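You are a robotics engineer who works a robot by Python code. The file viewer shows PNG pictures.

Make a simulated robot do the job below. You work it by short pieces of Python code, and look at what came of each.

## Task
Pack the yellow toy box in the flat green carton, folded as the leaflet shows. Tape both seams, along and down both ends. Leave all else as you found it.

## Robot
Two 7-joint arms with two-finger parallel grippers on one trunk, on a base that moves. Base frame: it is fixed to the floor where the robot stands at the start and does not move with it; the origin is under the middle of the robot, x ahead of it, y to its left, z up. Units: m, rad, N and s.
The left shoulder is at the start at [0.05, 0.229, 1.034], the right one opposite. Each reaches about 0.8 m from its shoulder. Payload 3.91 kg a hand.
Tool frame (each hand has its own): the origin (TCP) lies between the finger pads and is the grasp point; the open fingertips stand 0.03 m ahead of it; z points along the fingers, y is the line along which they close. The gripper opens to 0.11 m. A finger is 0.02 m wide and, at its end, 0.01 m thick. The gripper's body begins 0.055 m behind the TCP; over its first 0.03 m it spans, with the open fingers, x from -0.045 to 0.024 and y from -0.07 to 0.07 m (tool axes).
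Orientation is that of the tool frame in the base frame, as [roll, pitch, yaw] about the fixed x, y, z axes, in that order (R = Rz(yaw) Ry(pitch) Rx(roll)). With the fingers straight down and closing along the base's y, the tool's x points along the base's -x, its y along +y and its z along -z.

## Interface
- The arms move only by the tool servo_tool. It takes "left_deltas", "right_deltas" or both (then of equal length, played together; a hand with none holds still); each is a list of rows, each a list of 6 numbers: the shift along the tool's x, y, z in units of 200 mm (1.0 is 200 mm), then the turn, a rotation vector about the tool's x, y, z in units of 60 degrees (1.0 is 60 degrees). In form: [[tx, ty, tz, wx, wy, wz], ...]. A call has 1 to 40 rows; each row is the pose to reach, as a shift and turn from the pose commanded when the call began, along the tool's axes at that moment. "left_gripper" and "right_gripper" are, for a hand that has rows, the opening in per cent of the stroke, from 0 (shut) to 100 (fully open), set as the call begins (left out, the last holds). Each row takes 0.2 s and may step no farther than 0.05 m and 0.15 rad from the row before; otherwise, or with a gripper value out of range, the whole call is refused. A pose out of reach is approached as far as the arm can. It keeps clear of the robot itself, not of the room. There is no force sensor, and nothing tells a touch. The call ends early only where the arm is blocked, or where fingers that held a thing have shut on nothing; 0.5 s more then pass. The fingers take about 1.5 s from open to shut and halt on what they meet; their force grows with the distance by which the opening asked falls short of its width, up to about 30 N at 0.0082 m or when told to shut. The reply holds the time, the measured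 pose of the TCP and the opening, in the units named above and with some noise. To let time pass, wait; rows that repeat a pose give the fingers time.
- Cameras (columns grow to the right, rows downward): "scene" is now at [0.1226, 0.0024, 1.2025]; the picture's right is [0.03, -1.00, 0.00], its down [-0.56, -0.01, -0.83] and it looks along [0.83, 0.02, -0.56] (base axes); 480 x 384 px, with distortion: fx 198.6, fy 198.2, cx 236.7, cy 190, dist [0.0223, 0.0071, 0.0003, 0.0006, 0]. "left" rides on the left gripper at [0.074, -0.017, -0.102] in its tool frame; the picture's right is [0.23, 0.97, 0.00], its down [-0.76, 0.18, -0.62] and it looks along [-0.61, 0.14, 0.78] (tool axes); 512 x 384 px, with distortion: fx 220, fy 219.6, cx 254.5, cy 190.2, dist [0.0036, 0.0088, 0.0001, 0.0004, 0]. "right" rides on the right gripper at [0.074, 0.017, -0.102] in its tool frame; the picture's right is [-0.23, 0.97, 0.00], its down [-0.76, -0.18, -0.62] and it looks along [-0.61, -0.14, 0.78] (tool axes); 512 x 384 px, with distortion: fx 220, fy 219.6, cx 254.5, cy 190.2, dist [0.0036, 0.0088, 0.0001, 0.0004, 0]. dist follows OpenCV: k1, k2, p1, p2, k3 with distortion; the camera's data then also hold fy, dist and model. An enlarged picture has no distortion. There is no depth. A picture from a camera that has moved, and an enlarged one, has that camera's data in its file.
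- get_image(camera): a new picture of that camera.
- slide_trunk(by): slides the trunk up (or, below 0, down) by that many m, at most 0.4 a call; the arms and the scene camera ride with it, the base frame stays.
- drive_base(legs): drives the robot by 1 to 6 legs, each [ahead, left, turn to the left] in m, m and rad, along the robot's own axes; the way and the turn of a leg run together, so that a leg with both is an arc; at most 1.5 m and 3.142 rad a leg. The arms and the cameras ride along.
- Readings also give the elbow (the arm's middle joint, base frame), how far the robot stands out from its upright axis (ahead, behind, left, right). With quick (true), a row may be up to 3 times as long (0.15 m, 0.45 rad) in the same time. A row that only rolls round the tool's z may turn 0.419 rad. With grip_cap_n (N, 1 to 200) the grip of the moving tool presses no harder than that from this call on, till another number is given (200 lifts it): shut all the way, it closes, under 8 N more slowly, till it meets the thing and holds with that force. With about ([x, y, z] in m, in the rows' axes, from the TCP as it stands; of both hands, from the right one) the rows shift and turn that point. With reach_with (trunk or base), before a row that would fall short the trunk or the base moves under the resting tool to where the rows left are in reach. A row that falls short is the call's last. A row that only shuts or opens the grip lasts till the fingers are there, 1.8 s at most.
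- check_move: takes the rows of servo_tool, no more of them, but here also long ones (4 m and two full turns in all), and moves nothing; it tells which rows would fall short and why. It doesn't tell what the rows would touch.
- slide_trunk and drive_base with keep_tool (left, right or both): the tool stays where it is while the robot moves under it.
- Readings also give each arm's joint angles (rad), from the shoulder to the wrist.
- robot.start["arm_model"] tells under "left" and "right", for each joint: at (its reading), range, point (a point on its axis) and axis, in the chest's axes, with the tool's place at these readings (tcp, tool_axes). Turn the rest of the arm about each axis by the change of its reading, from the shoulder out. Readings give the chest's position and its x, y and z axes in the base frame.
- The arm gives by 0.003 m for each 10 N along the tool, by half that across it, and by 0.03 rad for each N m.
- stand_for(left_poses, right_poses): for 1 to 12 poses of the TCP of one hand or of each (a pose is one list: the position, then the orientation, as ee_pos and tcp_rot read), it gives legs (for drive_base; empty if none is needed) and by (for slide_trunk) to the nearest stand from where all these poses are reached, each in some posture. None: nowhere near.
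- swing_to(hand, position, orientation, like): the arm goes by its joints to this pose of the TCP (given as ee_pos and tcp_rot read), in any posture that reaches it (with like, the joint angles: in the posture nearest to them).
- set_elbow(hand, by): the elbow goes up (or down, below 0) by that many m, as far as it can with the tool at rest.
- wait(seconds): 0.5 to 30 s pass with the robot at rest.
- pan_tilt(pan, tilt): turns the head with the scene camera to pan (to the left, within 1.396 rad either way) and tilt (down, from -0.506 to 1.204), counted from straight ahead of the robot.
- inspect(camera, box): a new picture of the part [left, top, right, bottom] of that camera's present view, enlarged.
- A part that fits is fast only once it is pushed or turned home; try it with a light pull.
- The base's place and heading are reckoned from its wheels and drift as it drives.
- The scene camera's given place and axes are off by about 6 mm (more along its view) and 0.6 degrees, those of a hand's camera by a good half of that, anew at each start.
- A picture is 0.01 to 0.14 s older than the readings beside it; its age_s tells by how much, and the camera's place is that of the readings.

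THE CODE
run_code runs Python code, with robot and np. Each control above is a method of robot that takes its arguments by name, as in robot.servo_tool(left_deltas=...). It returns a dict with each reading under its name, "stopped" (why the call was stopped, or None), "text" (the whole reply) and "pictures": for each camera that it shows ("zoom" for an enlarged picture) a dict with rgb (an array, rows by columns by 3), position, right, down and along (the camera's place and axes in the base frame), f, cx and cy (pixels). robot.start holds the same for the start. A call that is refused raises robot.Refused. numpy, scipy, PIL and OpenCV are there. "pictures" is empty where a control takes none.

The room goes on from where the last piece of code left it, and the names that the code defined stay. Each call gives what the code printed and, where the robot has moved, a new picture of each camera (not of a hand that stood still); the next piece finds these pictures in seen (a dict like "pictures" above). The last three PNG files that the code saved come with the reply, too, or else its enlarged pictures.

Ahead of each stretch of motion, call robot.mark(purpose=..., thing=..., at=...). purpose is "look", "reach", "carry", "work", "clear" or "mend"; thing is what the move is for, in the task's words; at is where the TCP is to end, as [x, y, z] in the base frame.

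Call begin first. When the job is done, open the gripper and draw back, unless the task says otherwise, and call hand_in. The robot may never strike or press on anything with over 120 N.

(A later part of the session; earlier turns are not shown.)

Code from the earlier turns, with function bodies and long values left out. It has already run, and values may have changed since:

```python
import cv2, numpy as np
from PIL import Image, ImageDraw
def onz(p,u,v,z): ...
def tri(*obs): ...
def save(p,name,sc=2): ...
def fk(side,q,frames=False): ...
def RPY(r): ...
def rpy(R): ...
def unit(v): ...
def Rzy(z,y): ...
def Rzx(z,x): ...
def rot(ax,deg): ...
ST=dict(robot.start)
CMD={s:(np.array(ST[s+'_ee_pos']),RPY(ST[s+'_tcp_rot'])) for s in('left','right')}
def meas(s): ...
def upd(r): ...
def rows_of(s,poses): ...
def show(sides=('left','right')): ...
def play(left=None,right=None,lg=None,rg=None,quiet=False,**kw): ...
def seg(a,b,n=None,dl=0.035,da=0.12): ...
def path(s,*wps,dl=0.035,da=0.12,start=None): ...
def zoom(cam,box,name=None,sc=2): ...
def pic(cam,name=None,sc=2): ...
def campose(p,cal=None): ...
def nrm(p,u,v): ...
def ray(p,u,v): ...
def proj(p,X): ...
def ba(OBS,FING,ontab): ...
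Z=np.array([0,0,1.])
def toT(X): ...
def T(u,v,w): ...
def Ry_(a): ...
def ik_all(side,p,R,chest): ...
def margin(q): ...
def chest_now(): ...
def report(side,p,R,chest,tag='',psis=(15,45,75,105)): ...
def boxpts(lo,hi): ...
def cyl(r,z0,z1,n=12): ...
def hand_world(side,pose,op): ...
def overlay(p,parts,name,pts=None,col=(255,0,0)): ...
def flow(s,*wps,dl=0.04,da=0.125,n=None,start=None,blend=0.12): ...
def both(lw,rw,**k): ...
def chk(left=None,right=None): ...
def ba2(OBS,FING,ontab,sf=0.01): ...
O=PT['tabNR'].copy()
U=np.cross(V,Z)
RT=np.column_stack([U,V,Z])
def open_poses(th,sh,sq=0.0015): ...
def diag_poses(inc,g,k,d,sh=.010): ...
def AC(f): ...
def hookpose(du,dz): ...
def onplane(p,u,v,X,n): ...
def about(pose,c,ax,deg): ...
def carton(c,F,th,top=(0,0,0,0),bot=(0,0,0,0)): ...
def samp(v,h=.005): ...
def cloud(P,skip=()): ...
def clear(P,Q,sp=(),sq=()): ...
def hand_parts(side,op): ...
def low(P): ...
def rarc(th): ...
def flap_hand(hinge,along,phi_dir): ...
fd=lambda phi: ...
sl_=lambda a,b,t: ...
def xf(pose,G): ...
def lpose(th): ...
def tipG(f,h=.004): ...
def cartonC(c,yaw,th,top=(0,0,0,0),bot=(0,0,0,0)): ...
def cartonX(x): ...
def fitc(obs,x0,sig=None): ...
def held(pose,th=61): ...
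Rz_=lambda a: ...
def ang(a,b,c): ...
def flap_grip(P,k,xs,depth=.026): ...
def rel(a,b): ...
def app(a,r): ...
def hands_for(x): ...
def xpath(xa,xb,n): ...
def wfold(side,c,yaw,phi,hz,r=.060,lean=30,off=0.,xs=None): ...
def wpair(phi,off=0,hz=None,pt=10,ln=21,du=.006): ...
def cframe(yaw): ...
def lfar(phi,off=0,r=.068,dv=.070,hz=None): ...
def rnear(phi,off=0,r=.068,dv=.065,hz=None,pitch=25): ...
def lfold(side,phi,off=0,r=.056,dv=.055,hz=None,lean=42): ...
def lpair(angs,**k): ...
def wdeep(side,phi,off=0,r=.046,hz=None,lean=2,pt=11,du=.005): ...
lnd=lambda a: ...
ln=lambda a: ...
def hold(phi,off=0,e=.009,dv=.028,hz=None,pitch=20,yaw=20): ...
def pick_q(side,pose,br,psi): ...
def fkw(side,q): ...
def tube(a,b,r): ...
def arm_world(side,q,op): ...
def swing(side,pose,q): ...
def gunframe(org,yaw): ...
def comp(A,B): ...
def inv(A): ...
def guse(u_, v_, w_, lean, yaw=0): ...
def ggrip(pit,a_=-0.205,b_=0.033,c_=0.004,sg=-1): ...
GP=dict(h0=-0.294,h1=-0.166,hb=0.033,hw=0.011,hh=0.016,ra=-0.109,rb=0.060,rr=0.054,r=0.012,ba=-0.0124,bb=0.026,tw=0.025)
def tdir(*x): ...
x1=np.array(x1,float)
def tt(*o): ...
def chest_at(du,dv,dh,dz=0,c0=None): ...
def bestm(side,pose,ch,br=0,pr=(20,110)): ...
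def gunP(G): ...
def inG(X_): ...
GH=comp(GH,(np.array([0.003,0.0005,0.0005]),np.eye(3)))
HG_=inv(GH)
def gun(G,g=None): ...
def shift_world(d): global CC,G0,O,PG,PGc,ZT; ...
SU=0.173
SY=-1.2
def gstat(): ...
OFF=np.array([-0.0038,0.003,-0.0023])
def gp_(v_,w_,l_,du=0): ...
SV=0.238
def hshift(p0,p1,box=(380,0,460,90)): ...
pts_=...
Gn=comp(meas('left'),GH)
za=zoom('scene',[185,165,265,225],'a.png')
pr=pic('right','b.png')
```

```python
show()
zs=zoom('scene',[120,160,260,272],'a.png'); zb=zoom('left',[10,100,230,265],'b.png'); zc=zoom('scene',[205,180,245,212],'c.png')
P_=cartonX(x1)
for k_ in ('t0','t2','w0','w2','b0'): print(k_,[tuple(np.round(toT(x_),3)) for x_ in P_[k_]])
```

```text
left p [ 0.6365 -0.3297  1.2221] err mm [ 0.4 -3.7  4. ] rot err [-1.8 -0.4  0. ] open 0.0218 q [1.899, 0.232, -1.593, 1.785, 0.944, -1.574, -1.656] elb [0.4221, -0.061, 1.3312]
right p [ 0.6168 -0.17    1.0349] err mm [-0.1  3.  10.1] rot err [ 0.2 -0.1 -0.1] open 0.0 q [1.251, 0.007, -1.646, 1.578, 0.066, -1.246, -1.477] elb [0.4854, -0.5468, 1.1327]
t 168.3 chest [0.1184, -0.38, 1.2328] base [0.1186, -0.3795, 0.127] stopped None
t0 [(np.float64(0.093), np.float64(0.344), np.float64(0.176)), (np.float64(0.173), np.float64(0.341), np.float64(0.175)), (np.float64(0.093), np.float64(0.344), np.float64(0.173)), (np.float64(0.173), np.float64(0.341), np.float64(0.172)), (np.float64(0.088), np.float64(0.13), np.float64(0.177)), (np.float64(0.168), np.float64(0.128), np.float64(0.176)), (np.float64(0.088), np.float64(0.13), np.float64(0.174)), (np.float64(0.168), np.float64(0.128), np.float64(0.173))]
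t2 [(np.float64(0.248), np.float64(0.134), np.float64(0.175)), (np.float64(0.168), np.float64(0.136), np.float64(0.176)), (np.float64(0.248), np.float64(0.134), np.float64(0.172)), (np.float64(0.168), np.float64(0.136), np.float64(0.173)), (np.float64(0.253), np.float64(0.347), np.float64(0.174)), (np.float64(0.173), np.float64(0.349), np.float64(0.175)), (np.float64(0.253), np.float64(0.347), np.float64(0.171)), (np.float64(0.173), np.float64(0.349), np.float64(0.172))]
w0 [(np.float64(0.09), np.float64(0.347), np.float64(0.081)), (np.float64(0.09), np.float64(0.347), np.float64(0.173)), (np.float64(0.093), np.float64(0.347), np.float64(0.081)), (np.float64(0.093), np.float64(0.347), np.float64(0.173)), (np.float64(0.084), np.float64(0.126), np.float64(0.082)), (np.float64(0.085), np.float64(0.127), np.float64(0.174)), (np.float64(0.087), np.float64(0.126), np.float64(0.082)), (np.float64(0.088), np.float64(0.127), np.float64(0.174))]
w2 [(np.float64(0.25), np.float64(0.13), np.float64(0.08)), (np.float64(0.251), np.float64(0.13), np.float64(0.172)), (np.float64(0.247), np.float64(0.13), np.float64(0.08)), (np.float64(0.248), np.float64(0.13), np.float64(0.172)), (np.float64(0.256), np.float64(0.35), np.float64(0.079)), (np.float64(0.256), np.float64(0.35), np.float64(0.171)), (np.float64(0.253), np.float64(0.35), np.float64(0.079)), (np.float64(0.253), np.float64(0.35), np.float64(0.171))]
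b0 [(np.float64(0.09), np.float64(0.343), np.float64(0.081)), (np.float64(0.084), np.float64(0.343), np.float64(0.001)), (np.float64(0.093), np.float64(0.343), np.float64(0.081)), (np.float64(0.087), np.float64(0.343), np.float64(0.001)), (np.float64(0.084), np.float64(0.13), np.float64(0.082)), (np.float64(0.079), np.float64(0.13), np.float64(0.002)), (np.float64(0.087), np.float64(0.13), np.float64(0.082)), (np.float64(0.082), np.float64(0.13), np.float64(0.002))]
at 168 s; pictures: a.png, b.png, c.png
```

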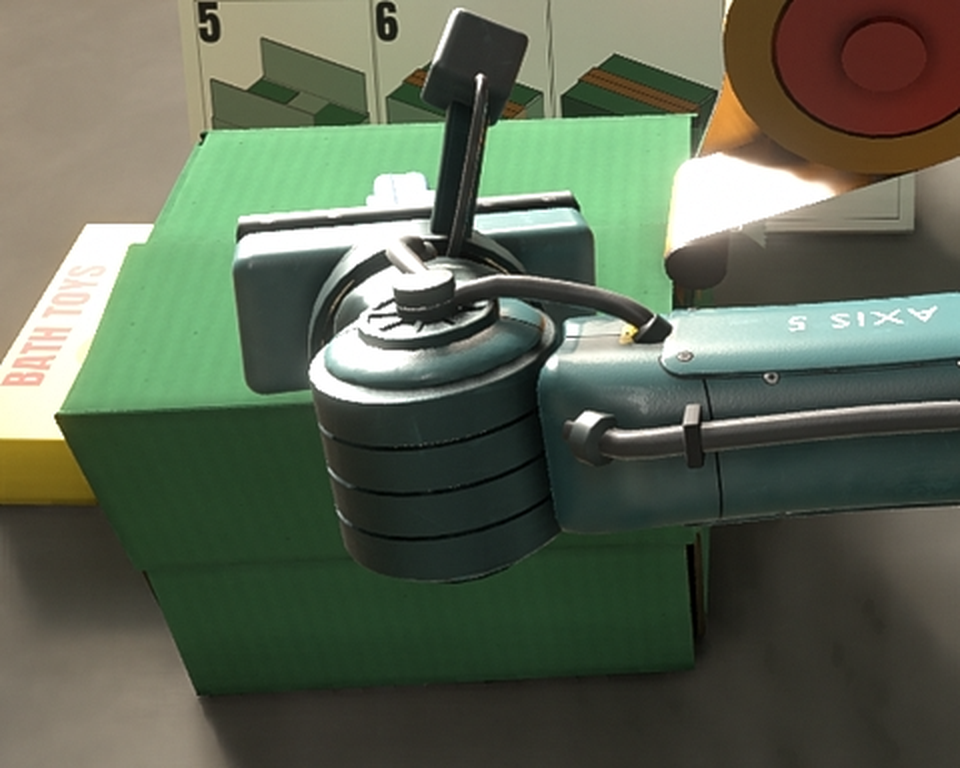

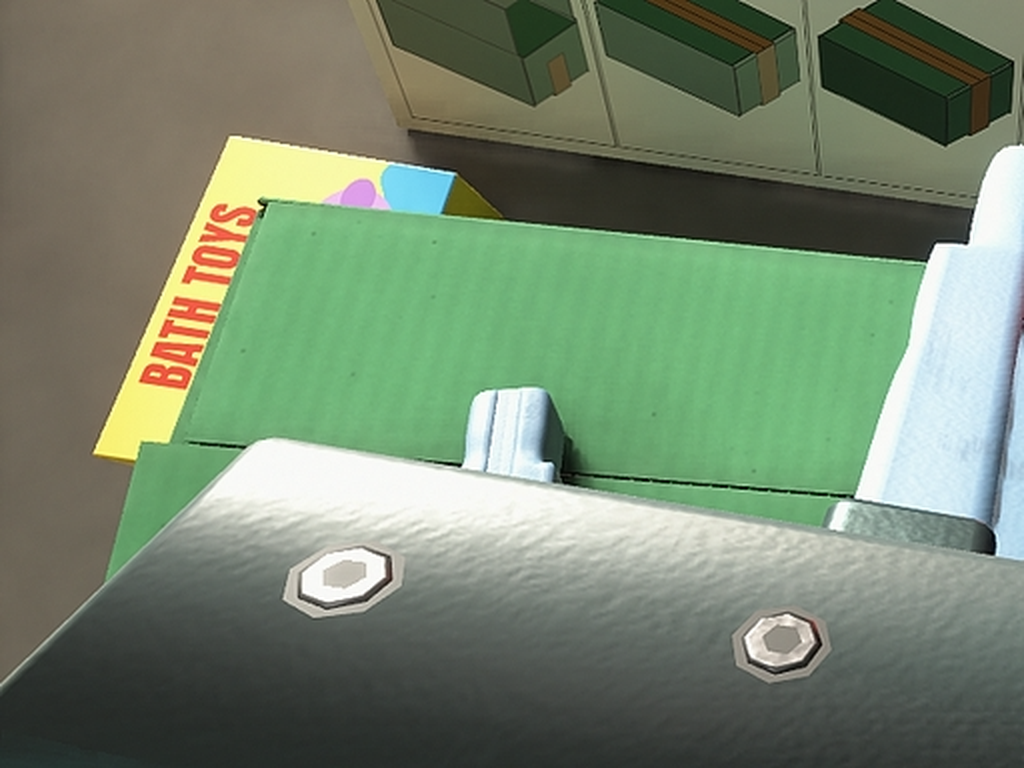

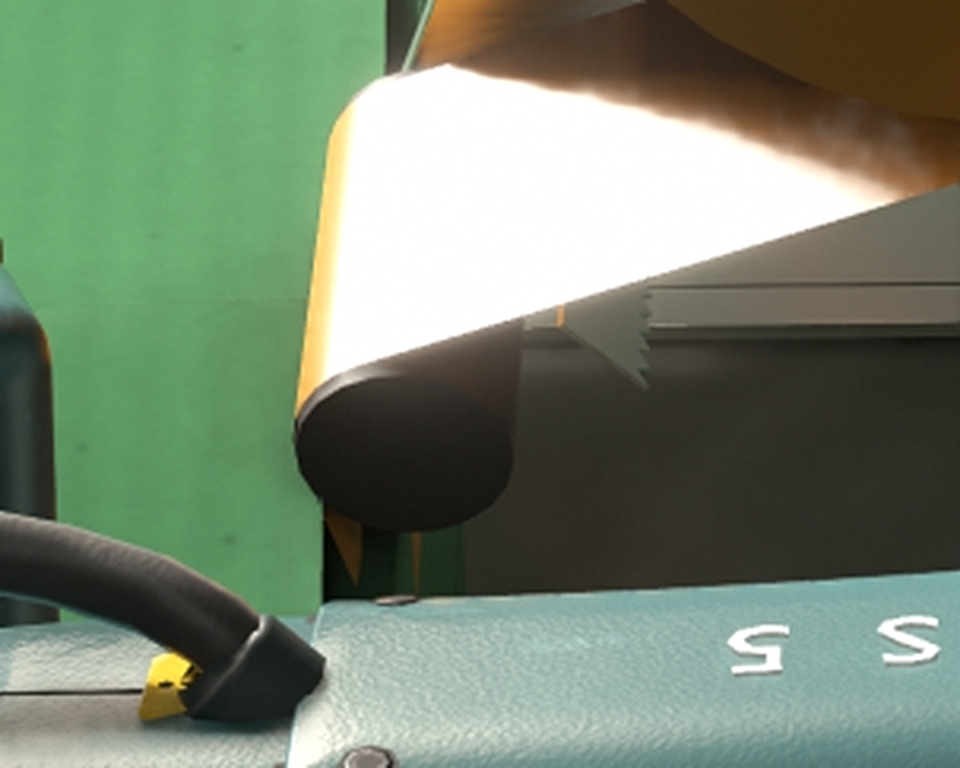

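```python
Gn=comp(meas('left'),GH)
for nm_,o_ in dict(farL=[(zs,206,131),(zb,262,199),(pr,343,235)],nearflapL=[(zs,129,244),(zb,141,442),(pr,261,378)],farflapL=[(zs,147,243),(zb,186,441),(pr,291,376)],farR=[(zs,692,115),(za,435,164),(pr,894,126)]).items():
    X_,e_=tt(*o_); print(nm_,np.round(toT(X_),4),e_)
for nm_,p_,u_,v_,w_ in [('nearL',zs,56,415,.176),('nearflapR',zc,324,580,.176),('farflapR',zc,385,40,.176),('seamR',zc,290,300,.176),('seam',zb,850,495,.176),('seam',zb,600,478,.176),('seam',pr,940,344,.176),('b0L',zs,198,695,0),('b0R',zs,694,667,0),('toy',zb,456,172,.05),('toy',zb,229,136,.05)]:
    print(nm_,np.round(toT(onz(p_,u_,v_,O[2]+w_)),4))
print('roller',np.round(toT(onplane(zc,404,452,Gn[0]+.026*Gn[1][:,2],Gn[1][:,2])),4), np.round(toT(Gn[0]+.026*Gn[1][:,2]),4))
```

```text
farL [0.2425 0.3707 0.1749] ([0.0019, 0.0009, 0.0025],)
nearflapL [0.1613 0.3729 0.181 ] ([0.0012, 0.0017, 0.0027],)
farflapL [0.1652 0.3668 0.1754] ([0.0021, 0.0029, 0.0032],)
farR [0.2565 0.1566 0.1723] ([0.0012, 0.0013, 0.0024],)
nearL [0.0766 0.3689 0.176 ]
nearflapR [0.1313 0.1564 0.176 ]
farflapR [0.2253 0.1553 0.176 ]
seamR [0.177  0.1635 0.176 ]
seam [0.1732 0.1721 0.176 ]
seam [0.1679 0.2467 0.176 ]
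seam [0.1792 0.1578 0.176 ]
b0L [0.0688 0.3674 0.    ]
b0R [0.0822 0.1543 0.    ]
toy [0.3171 0.3977 0.05  ]
toy [0.3177 0.4964 0.05  ]
roller [0.1439 0.148  0.1832] [0.144  0.1514 0.1849]
at 168 s; pictures: none, as the robot has not moved
```

```python
r_=CMD['right']; play(right=seg(r_,(r_[0]-0.0035*Z,r_[1]),2),quiet=True); gstat()
def gq(u_,v_,w_,l_,y_):
    P=comp(guse(u_,v_,w_,l_,y_),HG_); return (P[0]+RT@OFF,P[1])
SU=0.1695; SV=0.263; SY=3.6; OFF[0]=-0.001
fl=[gq(0.1715,0.157,0.188,-7,0),gq(0.173,0.158,0.1905,-7,1.5),gq(0.1745,0.163,0.1895,-7,3),gp_(0.171,0.188,-7),gp_(0.181,0.1875,-6),gp_(0.192,0.1875,-6)]
play(left=fl,quiet=True); gstat()
Gn=comp(meas('left'),GH)
za=zoom('scene',[175,165,255,225],'a.png'); pr=pic('right','b.png')
```

```text
roller meas [0.1694 0.1517 0.185 ] d mm [ 0.1 -9.3  2.3] tcp d [-0.4 -3.4  3.8] rot [-1.71 -0.18  0.09] open 0.0218 | R [0.1579 0.261  0.1944]
roller meas [0.1745 0.1945 0.1873] d mm [ 1.5 -0.5  2.1] tcp d [ 0.7 -1.3  1.9] rot [ 0.23 -0.21 -0.14] open 0.0219 | R [0.158  0.2609 0.1942]
at 171 s; pictures: scene, left, a.png, b.png
```

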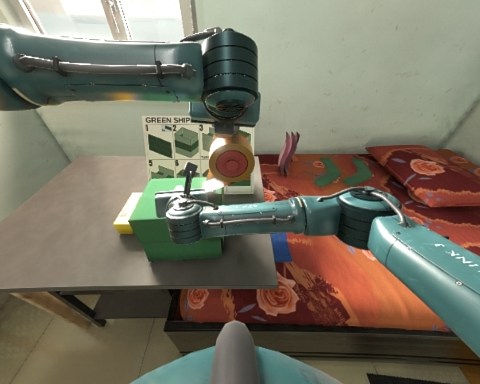

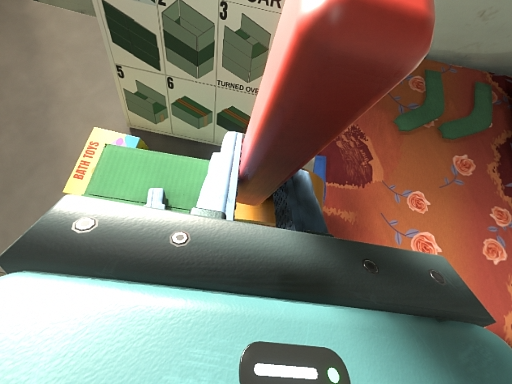

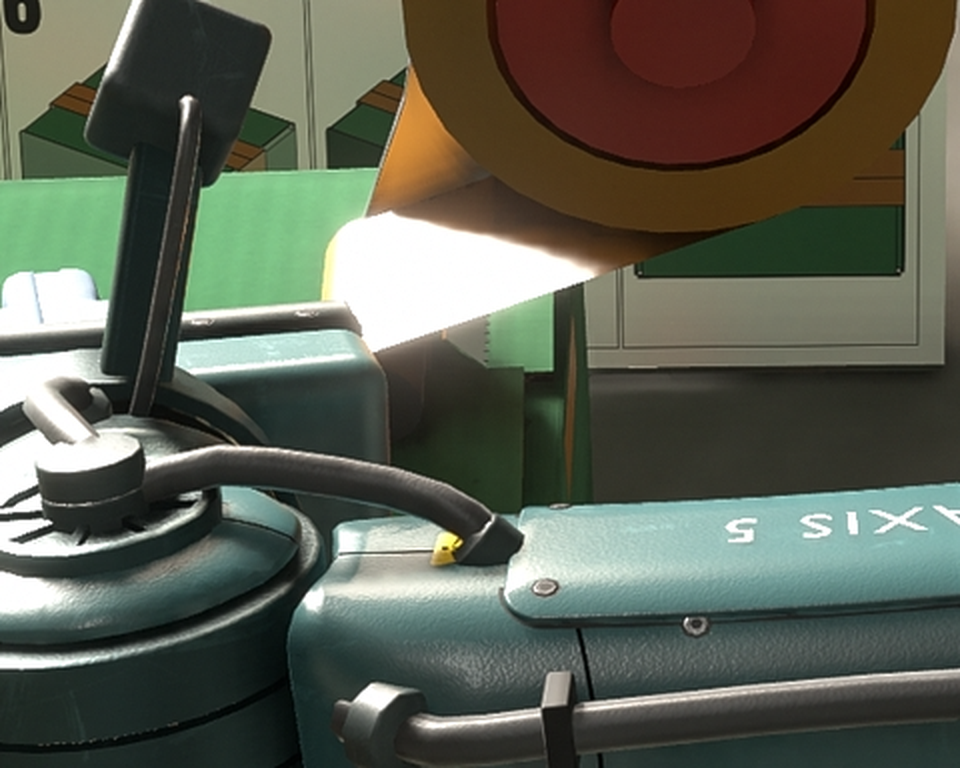

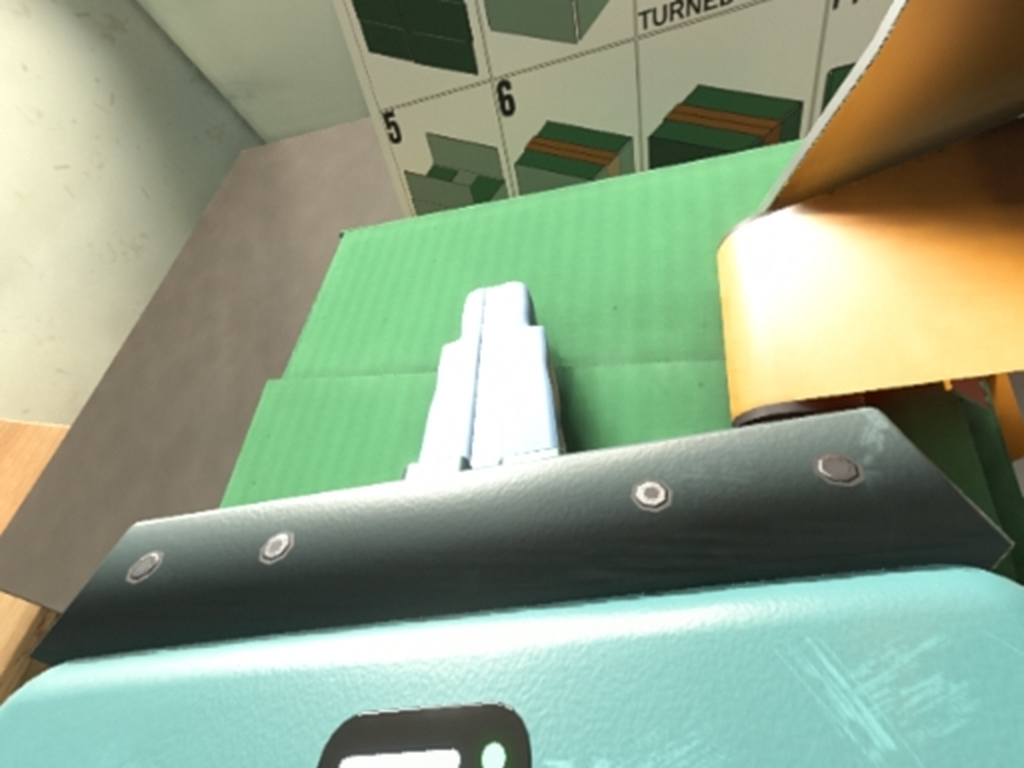

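```python
zc=zoom('scene',[200,180,240,212],'a.png'); zd=zoom('right',[412,150,512,270],'b.png'); ze=zoom('scene',[205,225,255,265],'c.png')
```

```text
at 171 s; pictures: a.png, b.png, c.png
```

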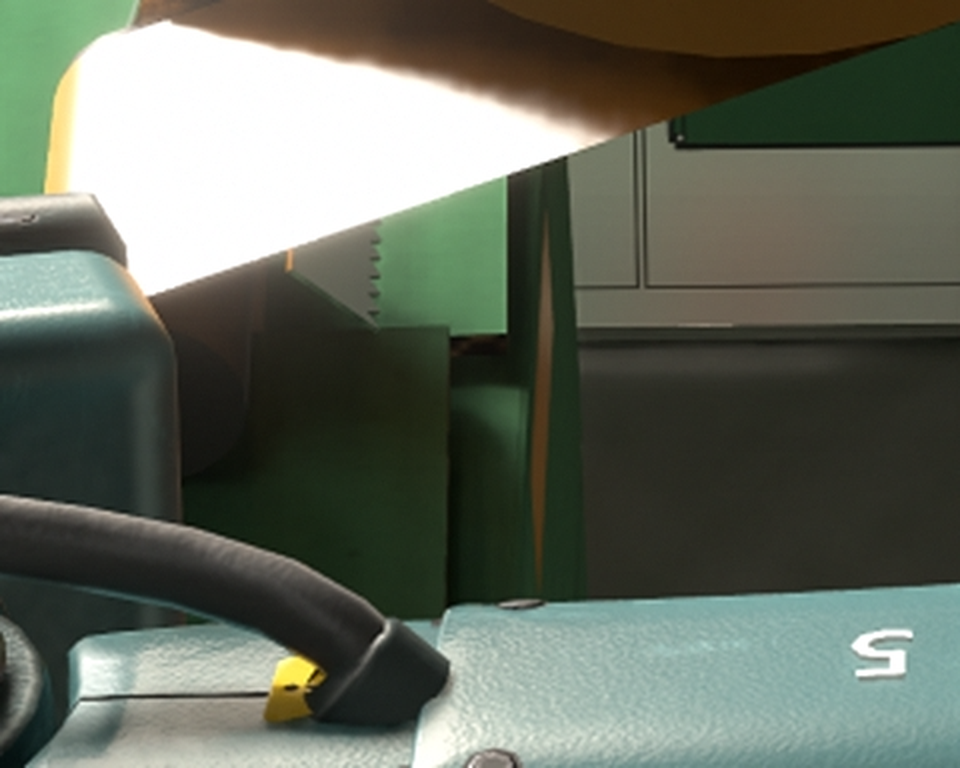

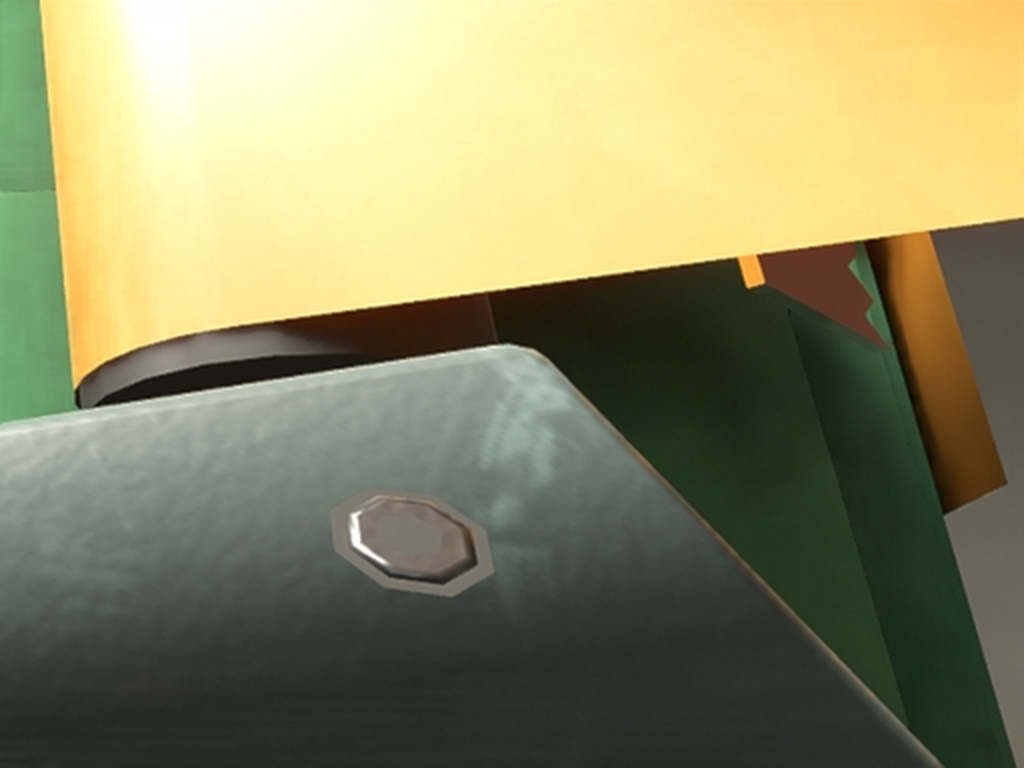

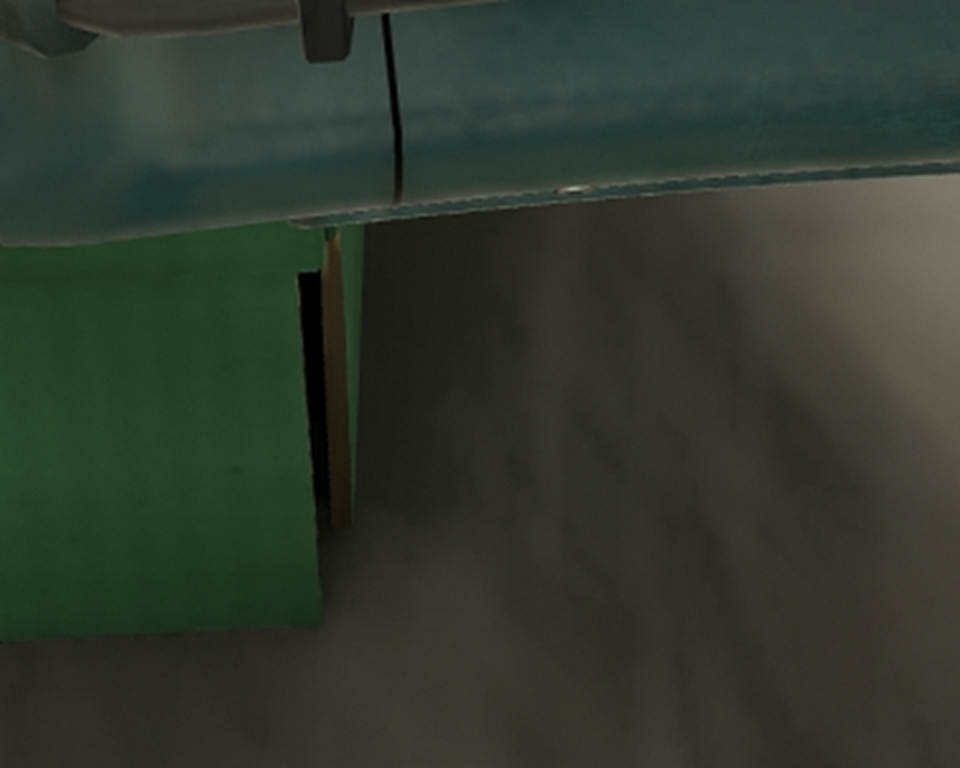

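```python
Gn=comp(meas('left'),GH)
for nm_,u_,v_,uu_ in [('fartop',546,195,.199),('farbot',554,320,.199),('neartop',531,455,.151),('nearbot',540,585,.151)]:
    print(nm_,np.round(toT(onplane(zc,u_,v_,T(uu_,0,0),U)),4))
for nm_,u_,v_ in [('tailcorner',1006,483),('tail@edge',944,513)]:
    print(nm_,np.round(toT(onplane(zd,u_,v_,T(0.151,0,0),U)),4))
print('blade',np.round(toT(onplane(zc,378,328,Gn[0]+.026*Gn[1][:,2],Gn[1][:,2])),4), np.round(toT(Gn[0]+Gn[1]@np.array([GP['ba'],GP['bb'],.026])),4))
print(np.round(toT(np.array(zd['position'])),3))
zf=zoom('scene',[215,190,255,215],'a.png')
a_=np.clip(zc['rgb'].astype(float)*3,0,255).astype(np.uint8); Image.fromarray(a_).resize((960,768)).save('b.png')
a_=np.clip(zd['rgb'].astype(float)*3,0,255).astype(np.uint8); Image.fromarray(a_).resize((1024,768)).save('c.png')
```

```text
fartop [0.199  0.1492 0.173 ]
farbot [0.199  0.1491 0.1527]
neartop [0.151  0.1482 0.1757]
nearbot [0.151  0.1482 0.155 ]
tailcorner [0.151  0.1528 0.1801]
tail@edge [0.151  0.1528 0.1737]
blade [0.1503 0.164  0.1956] [0.1501 0.1661 0.1959]
[0.106 0.212 0.299]
at 171 s; pictures: a.png, b.png, c.png
```

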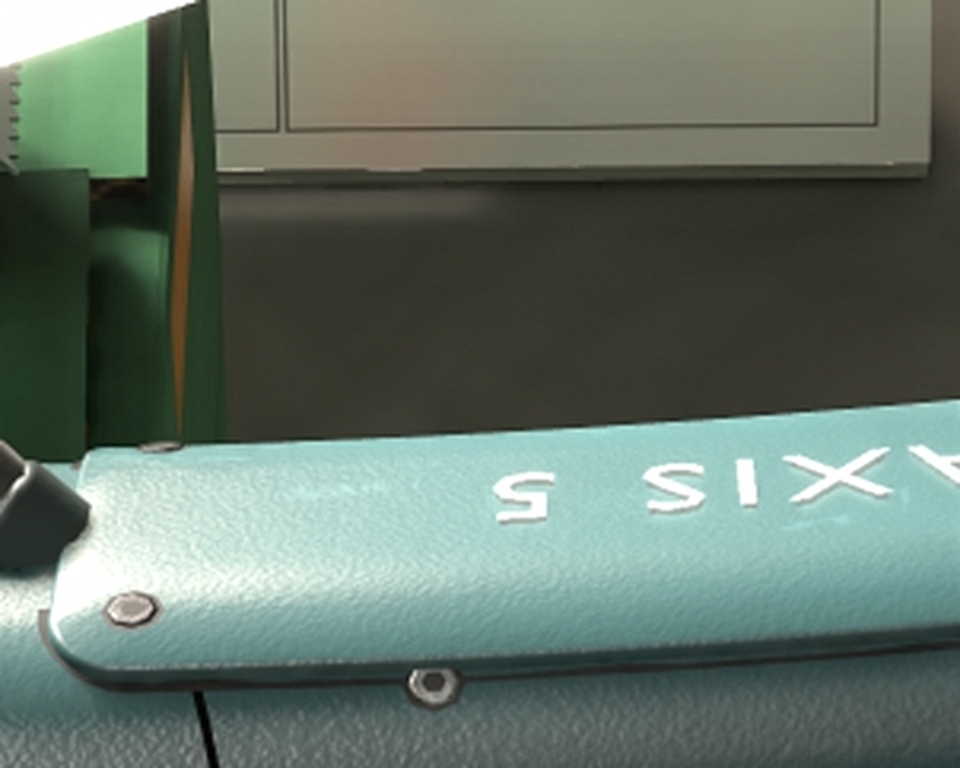

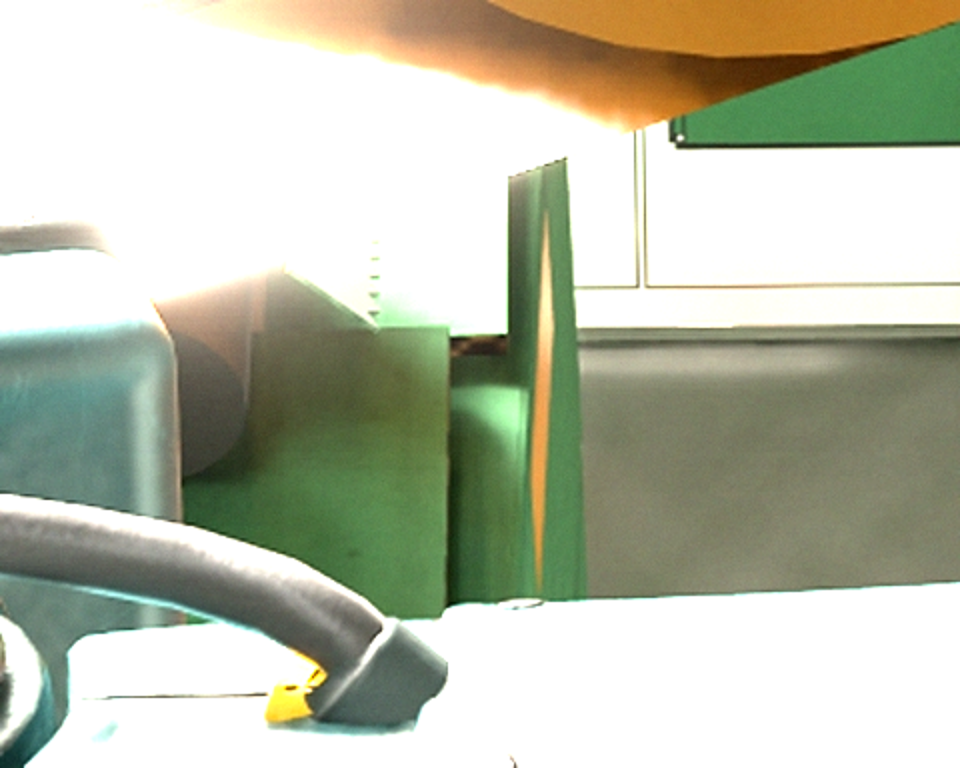

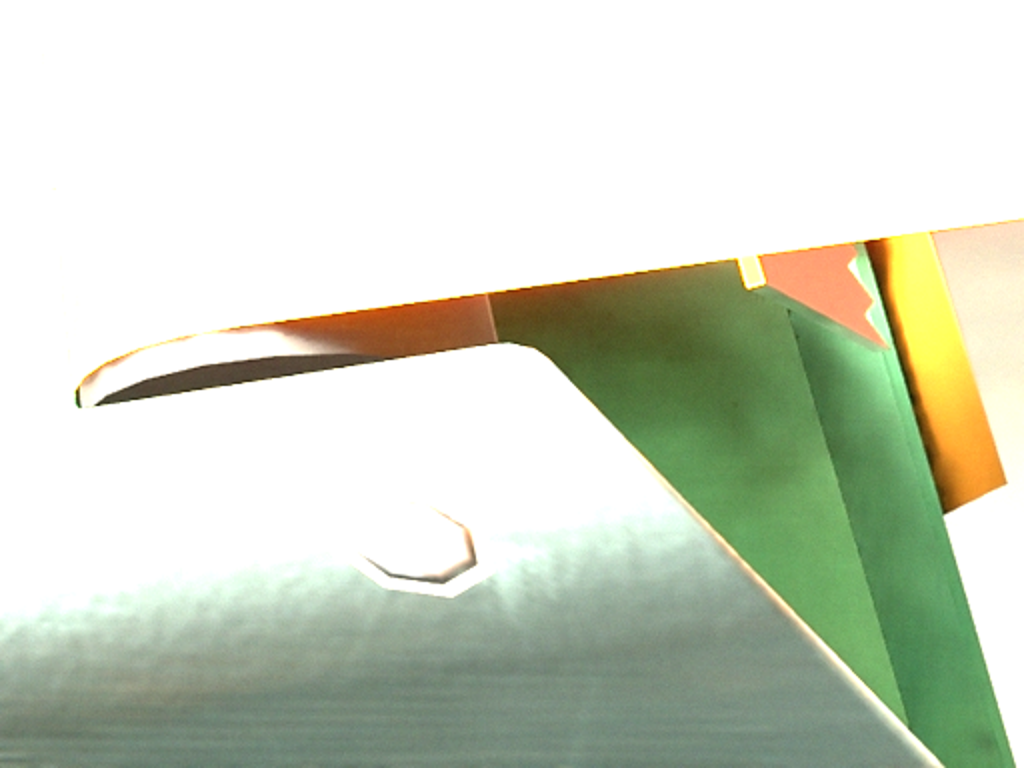

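```python
play(left=[gp_(0.192,0.1855,-6),gp_(0.192,0.1835,-6),gp_(0.196,0.183,-6),gp_(0.202,0.183,-6)],quiet=True); gstat()
zc=zoom('scene',[198,180,238,212],'a.png'); zd=zoom('right',[332,100,512,270],'b.png')
```

```text
roller meas [0.1726 0.2045 0.1835] d mm [ 0.3 -0.5  2.8] tcp d [ 0.2 -0.4  2.9] rot [-0.02  0.04 -0.22] open 0.0219 | R [0.158  0.2609 0.1941]
at 172 s; pictures: scene, left, a.png, b.png
```

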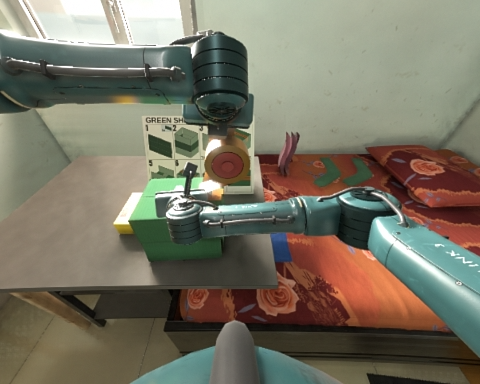

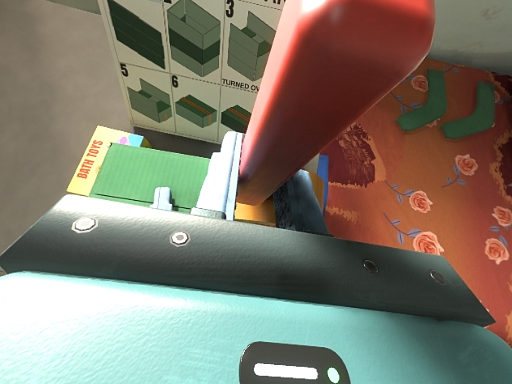

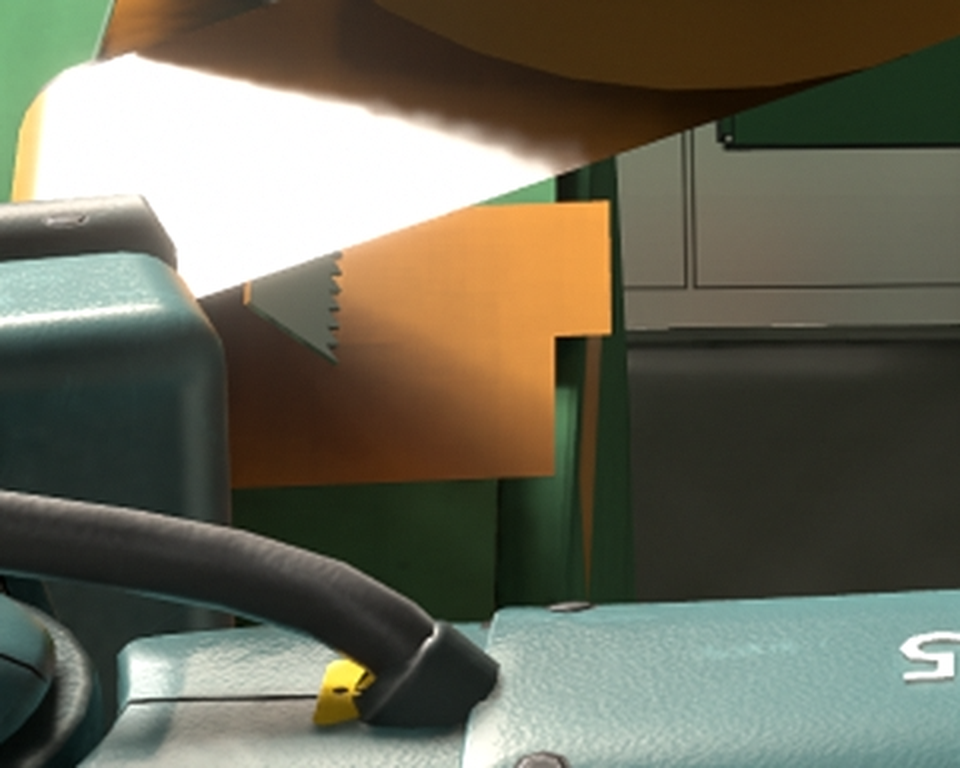

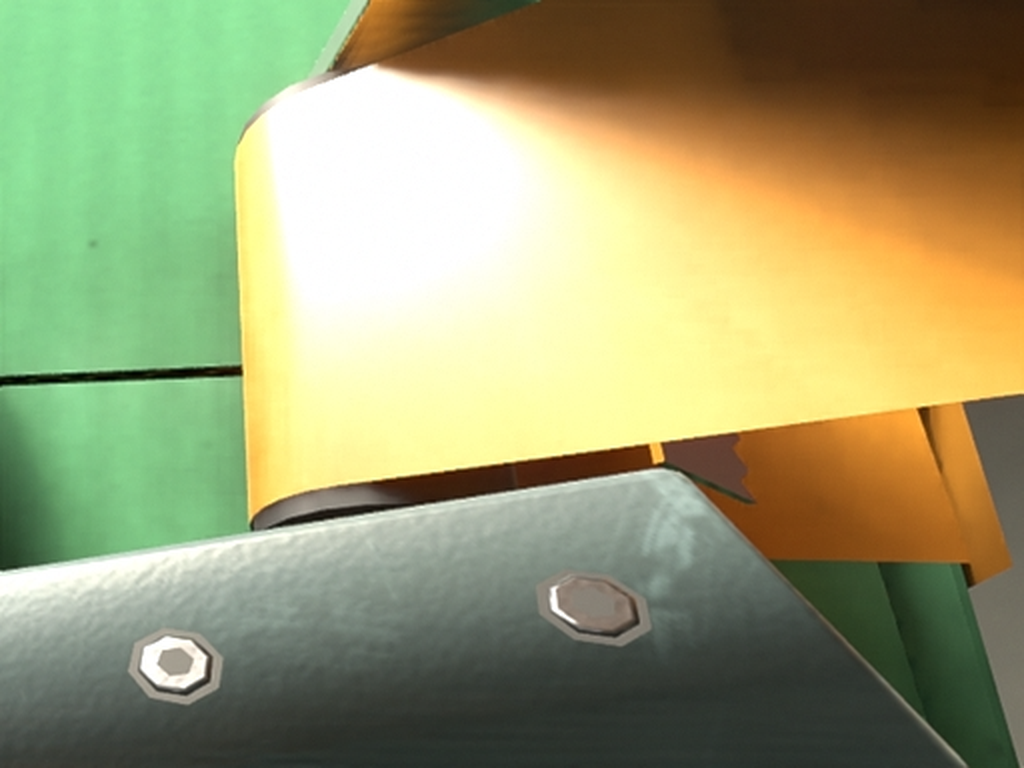

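```python
def tippose(u_,v_,w_,yaw,pitch):
    y_,p_=np.radians(yaw),np.radians(pitch)
    z_=RT@np.array([np.cos(y_)*np.cos(p_),np.sin(y_)*np.cos(p_),-np.sin(p_)]); R_t=Rzx(z_,Z)
    return (T(u_,v_,w_)-R_t@np.array([-0.01,0,0.03]),R_t)
m_=meas('right'); CMD['right']=(m_[0]-0.0055*Z,m_[1]); r_=CMD['right']
H2=tippose(0.103,0.245,0.183,52,26)
fl=flow('right',(r_[0]+0.014*Z-0.003*U,r_[1]),(r_[0]+0.024*Z-0.035*U,sl_(r_[1],H2[1],0.3)),H2,dl=0.016,da=0.1)
GN=gunP(comp(meas('left'),GH)); LA=arm_world('left',np.array(ST['left_joint angles']),.022)
print([clear(hand_world('right',p_,0),{k:v for k,v in GN.items()}) for p_ in fl]); print(clear(hand_world('right',H2,0),LA))
robot.mark(purpose='reach',thing='green carton',at=list(map(float,H2[0])))
if chk(right=fl): play(right=fl)
gstat(); pr=pic('right','b.png'); zs=zoom('scene',[120,150,270,272],'a.png')
```

```text
['14 rail/tape', '20 rail/tape', '29 rail/tape', '35 rail/tape', '36 f+/roller', '35 f+/roller', '37 f+/roller', '40 rail/roll', '40 rail/roll']
51 cam/bump
every row is in reach
right p [ 0.5534 -0.2139  1.0475] err mm [ 1.2 -2.3  3.4] rot err [ 0.2  0.  -0.1] open 0.0 q [1.422, 0.349, -1.765, 1.95, 0.257, -0.747, -1.812] elb [0.4997, -0.6521, 1.1868]
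t 174.0 chest [0.1189, -0.3809, 1.2327] base [0.1186, -0.3795, 0.127] stopped None
roller meas [0.1725 0.2049 0.1834] d mm [ 0.2 -0.1  2.7] tcp d [ 0.5 -0.7  2.6] rot [ 0.19  0.14 -0.17] open 0.0219 | R [0.09   0.2248 0.2085]
at 174 s; pictures: scene, right, b.png, a.png
```

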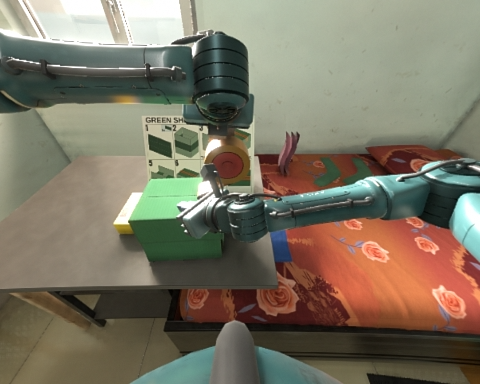

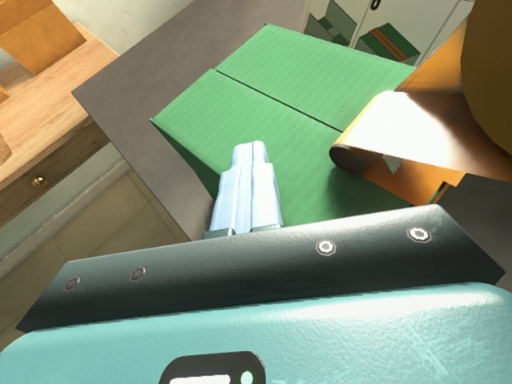

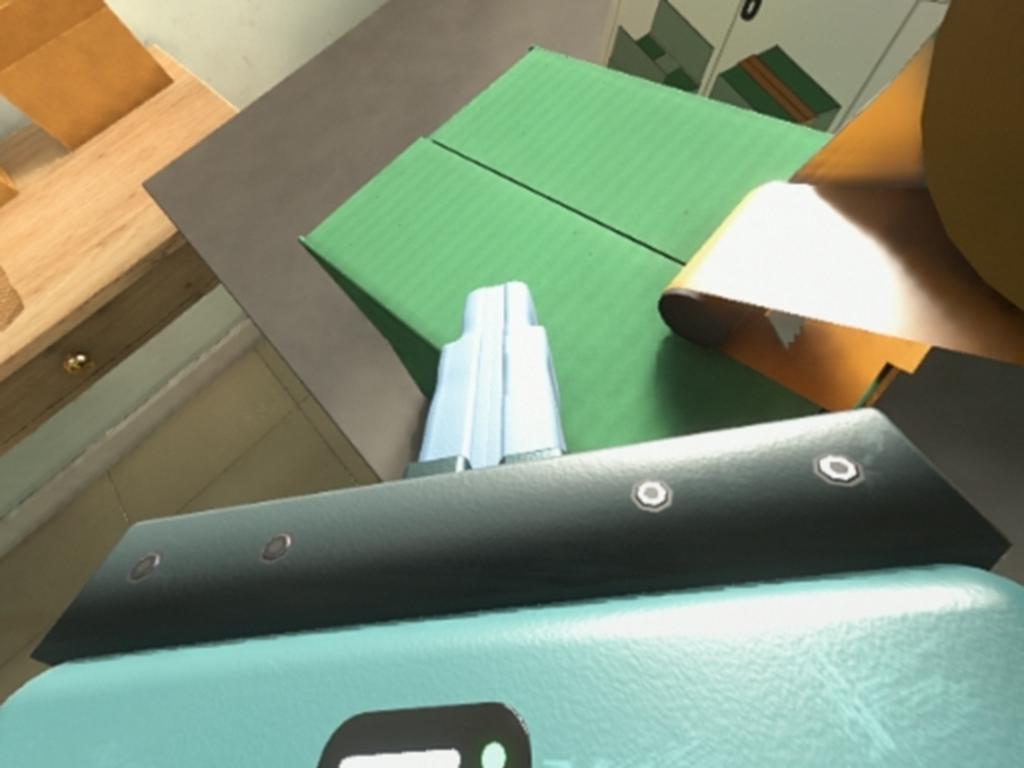

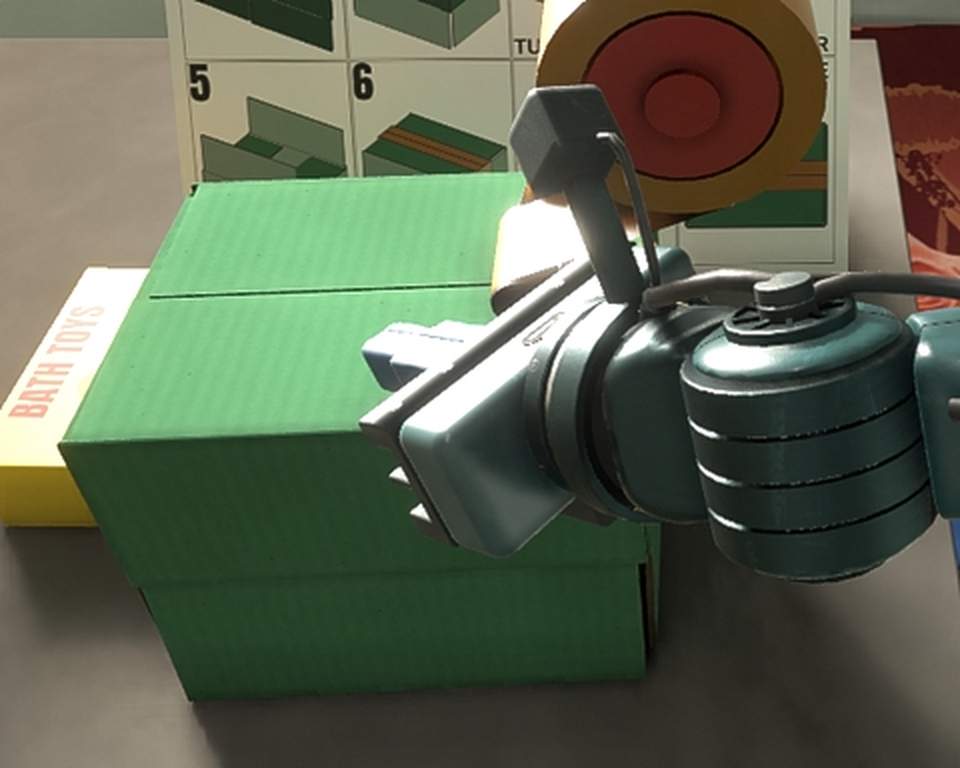

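```python
H2b=(H2[0]-0.016*Z,H2[1])
play(right=seg(CMD['right'],H2b,3))
robot.mark(purpose='work',thing='tape on the bottom seam',at=list(map(float,gp_(0.385,0.10,85)[0])))
vs_=np.linspace(0.202,0.360,13)[1:]
fl=[gp_(v_,0.182-0.001*(v_-0.2)/0.16,-6+24*((v_-0.202)/0.158)**2) for v_ in vs_]
RH=hand_world('right',meas('right'),0)
print([clear({**gunP(comp(p_,GH)),**hand_world('left',p_,.022)},RH) for p_ in fl[::2]])
if chk(left=fl): play(left=fl)
gstat(); pr=pic('right','b.png'); zs=zoom('scene',[100,140,260,272],'a.png')
```

```text
right p [ 0.5534 -0.2129  1.0344] err mm [ 1.2 -1.3  6.3] rot err [ 0.3 -0.5 -0. ] open 0.0 q [1.389, 0.346, -1.772, 1.93, 0.211, -0.737, -1.806] elb [0.4974, -0.6512, 1.1749]
t 175.0 chest [0.1174, -0.3815, 1.2326] base [0.1186, -0.3795, 0.127] stopped None
['32 roller/f+tip', '26 roller/f+tip', '26 blade/f+tip', '27 tape/f+tip', '33 tape/f+tip', '54 tape/f+tip']
every row is in reach
left p [ 0.594  -0.042   1.2251] err mm [-0.2 -2.5  5.1] rot err [-1.4 -0.4 -0.2] open 0.0219 q [1.833, 1.269, -1.522, 2.119, 1.131, -1.035, -1.918] elb [0.2104, 0.1536, 1.263]
t 177.9 chest [0.1171, -0.3817, 1.2321] base [0.1186, -0.3795, 0.127] stopped None
roller meas [0.1627 0.3554 0.1847] d mm [ 0.3 -7.6  6. ] tcp d [-0.5 -2.5  5.1] rot [-1.44 -0.26 -0.17] open 0.0219 | R [0.0906 0.2258 0.1953]
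at 178 s; pictures: scene, right, left, b.png, a.png
```

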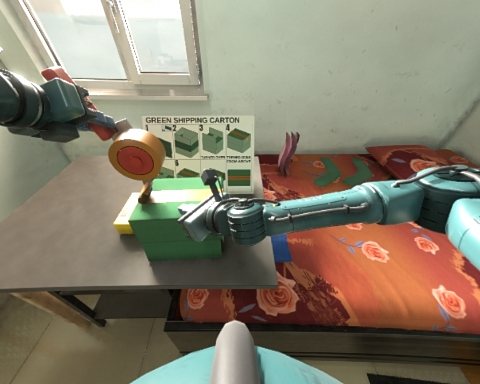

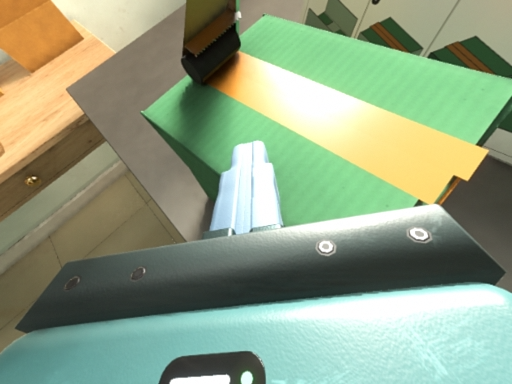

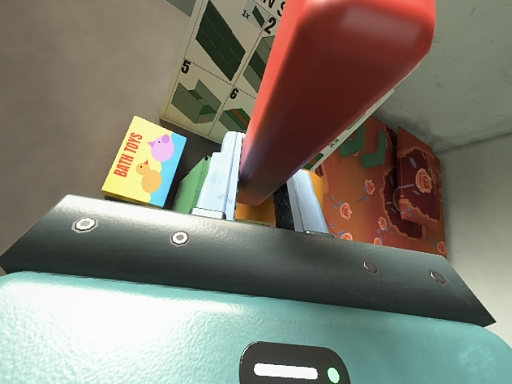

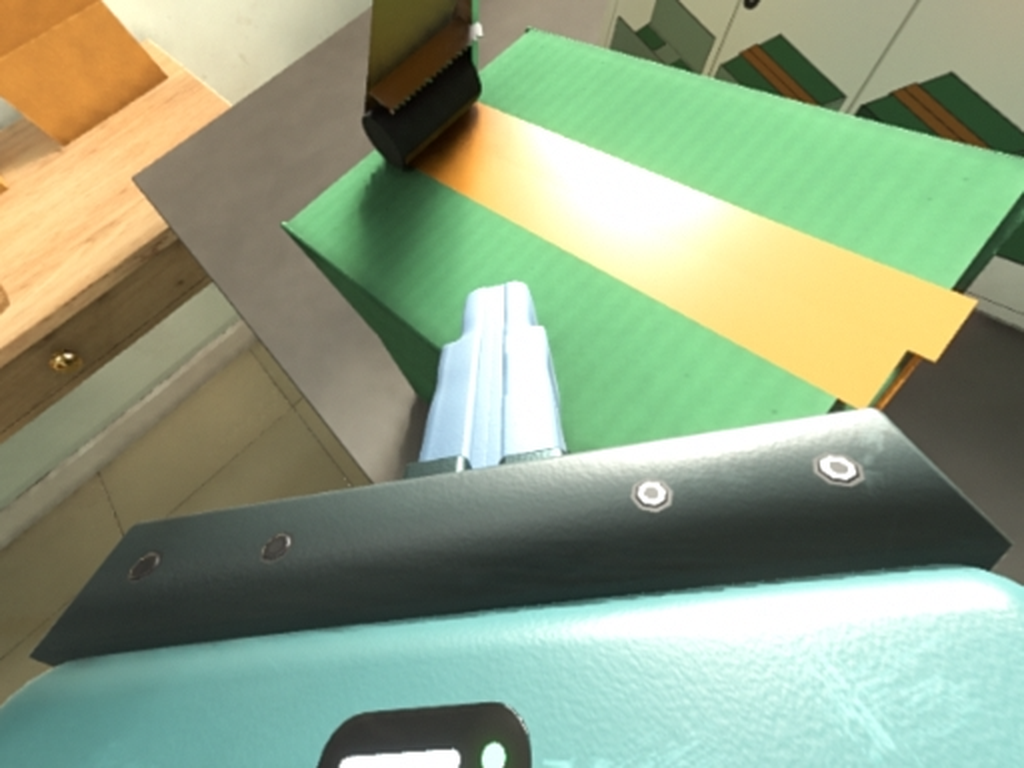

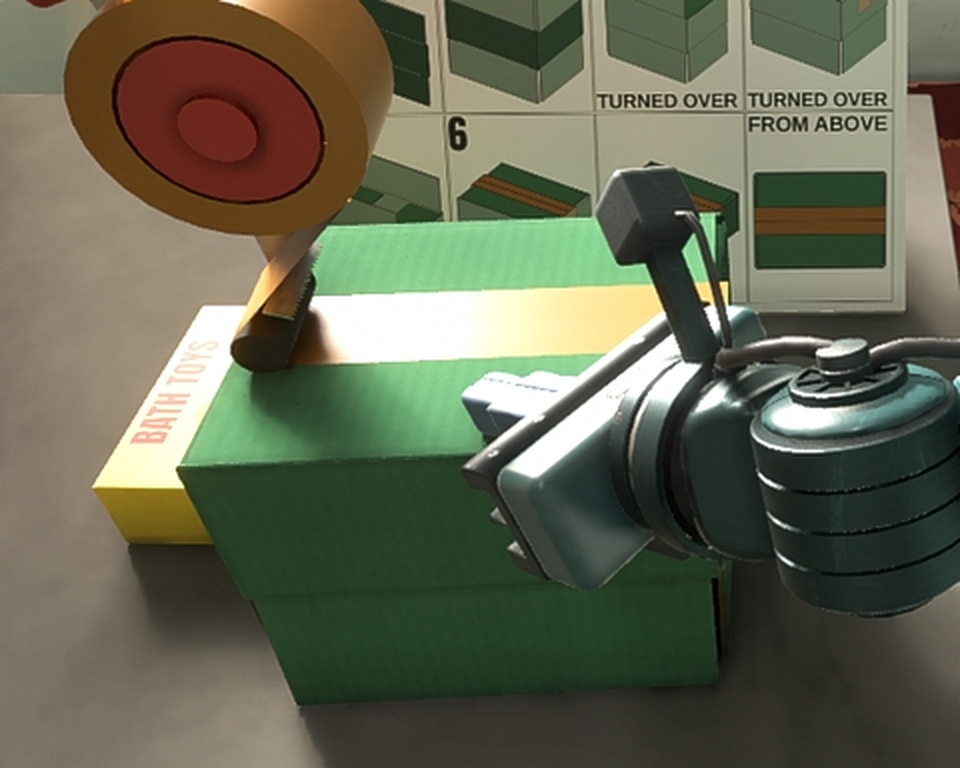

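```python
Gn=comp(meas('left'),GH)
print('roller',np.round(toT(onplane(zs,259,346,Gn[0]+.026*Gn[1][:,2],Gn[1][:,2])),4), np.round(toT(Gn[0]+.026*Gn[1][:,2]),4))
print(np.round(toT(onz(zs,178,467,O[2]+.175)),4),np.round(toT(onz(pr,283,223,O[2]+.175)),4),np.round(toT(onz(pr,530,28,O[2]+.174)),4))
uL=0.1625
fl=[gq(uL,0.365,0.182,23,3.6),gq(uL,0.369,0.1825,29,3.4),gq(uL,0.373,0.182,35,3.1),gq(uL,0.377,0.181,41,2.8),gq(uL,0.380,0.179,47,2.5),gq(uL,0.3825,0.176,53,2.2),gq(uL,0.384,0.172,59,1.8),gq(uL,0.3845,0.167,65,1.5),gq(uL,0.3845,0.160,69,1.2),gq(uL,0.3845,0.150,70,1.2)]
if chk(left=fl): play(left=fl)
gstat(); pr=pic('right','b.png'); zs=zoom('scene',[70,140,220,265],'a.png'); pl=pic('left','c.png')
```

```text
roller [0.1368 0.353  0.1876] [0.1367 0.3538 0.1846]
[0.0775 0.3693 0.175 ] [0.0826 0.3708 0.175 ] [0.2448 0.3714 0.174 ]
every row is in reach
left p [0.5722 0.1325 1.0839] err mm [ 1.1  1.  -3.1] rot err [0.5 0.4 0.2] open 0.0219 q [0.192, 0.67, 0.492, 1.564, 1.628, -1.196, -2.813] elb [0.1755, 0.0563, 1.0021]
t 182.1 chest [0.1194, -0.3806, 1.233] base [0.1186, -0.3795, 0.127] stopped None
roller meas [0.1627 0.3894 0.1428] d mm [ 1.2  1.9 -4.9] tcp d [ 1.2  0.9 -3.1] rot [0.58 0.32 0.17] open 0.0219 | R [0.0918 0.227  0.1949]
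at 182 s; pictures: scene, left, b.png, a.png, c.png
```

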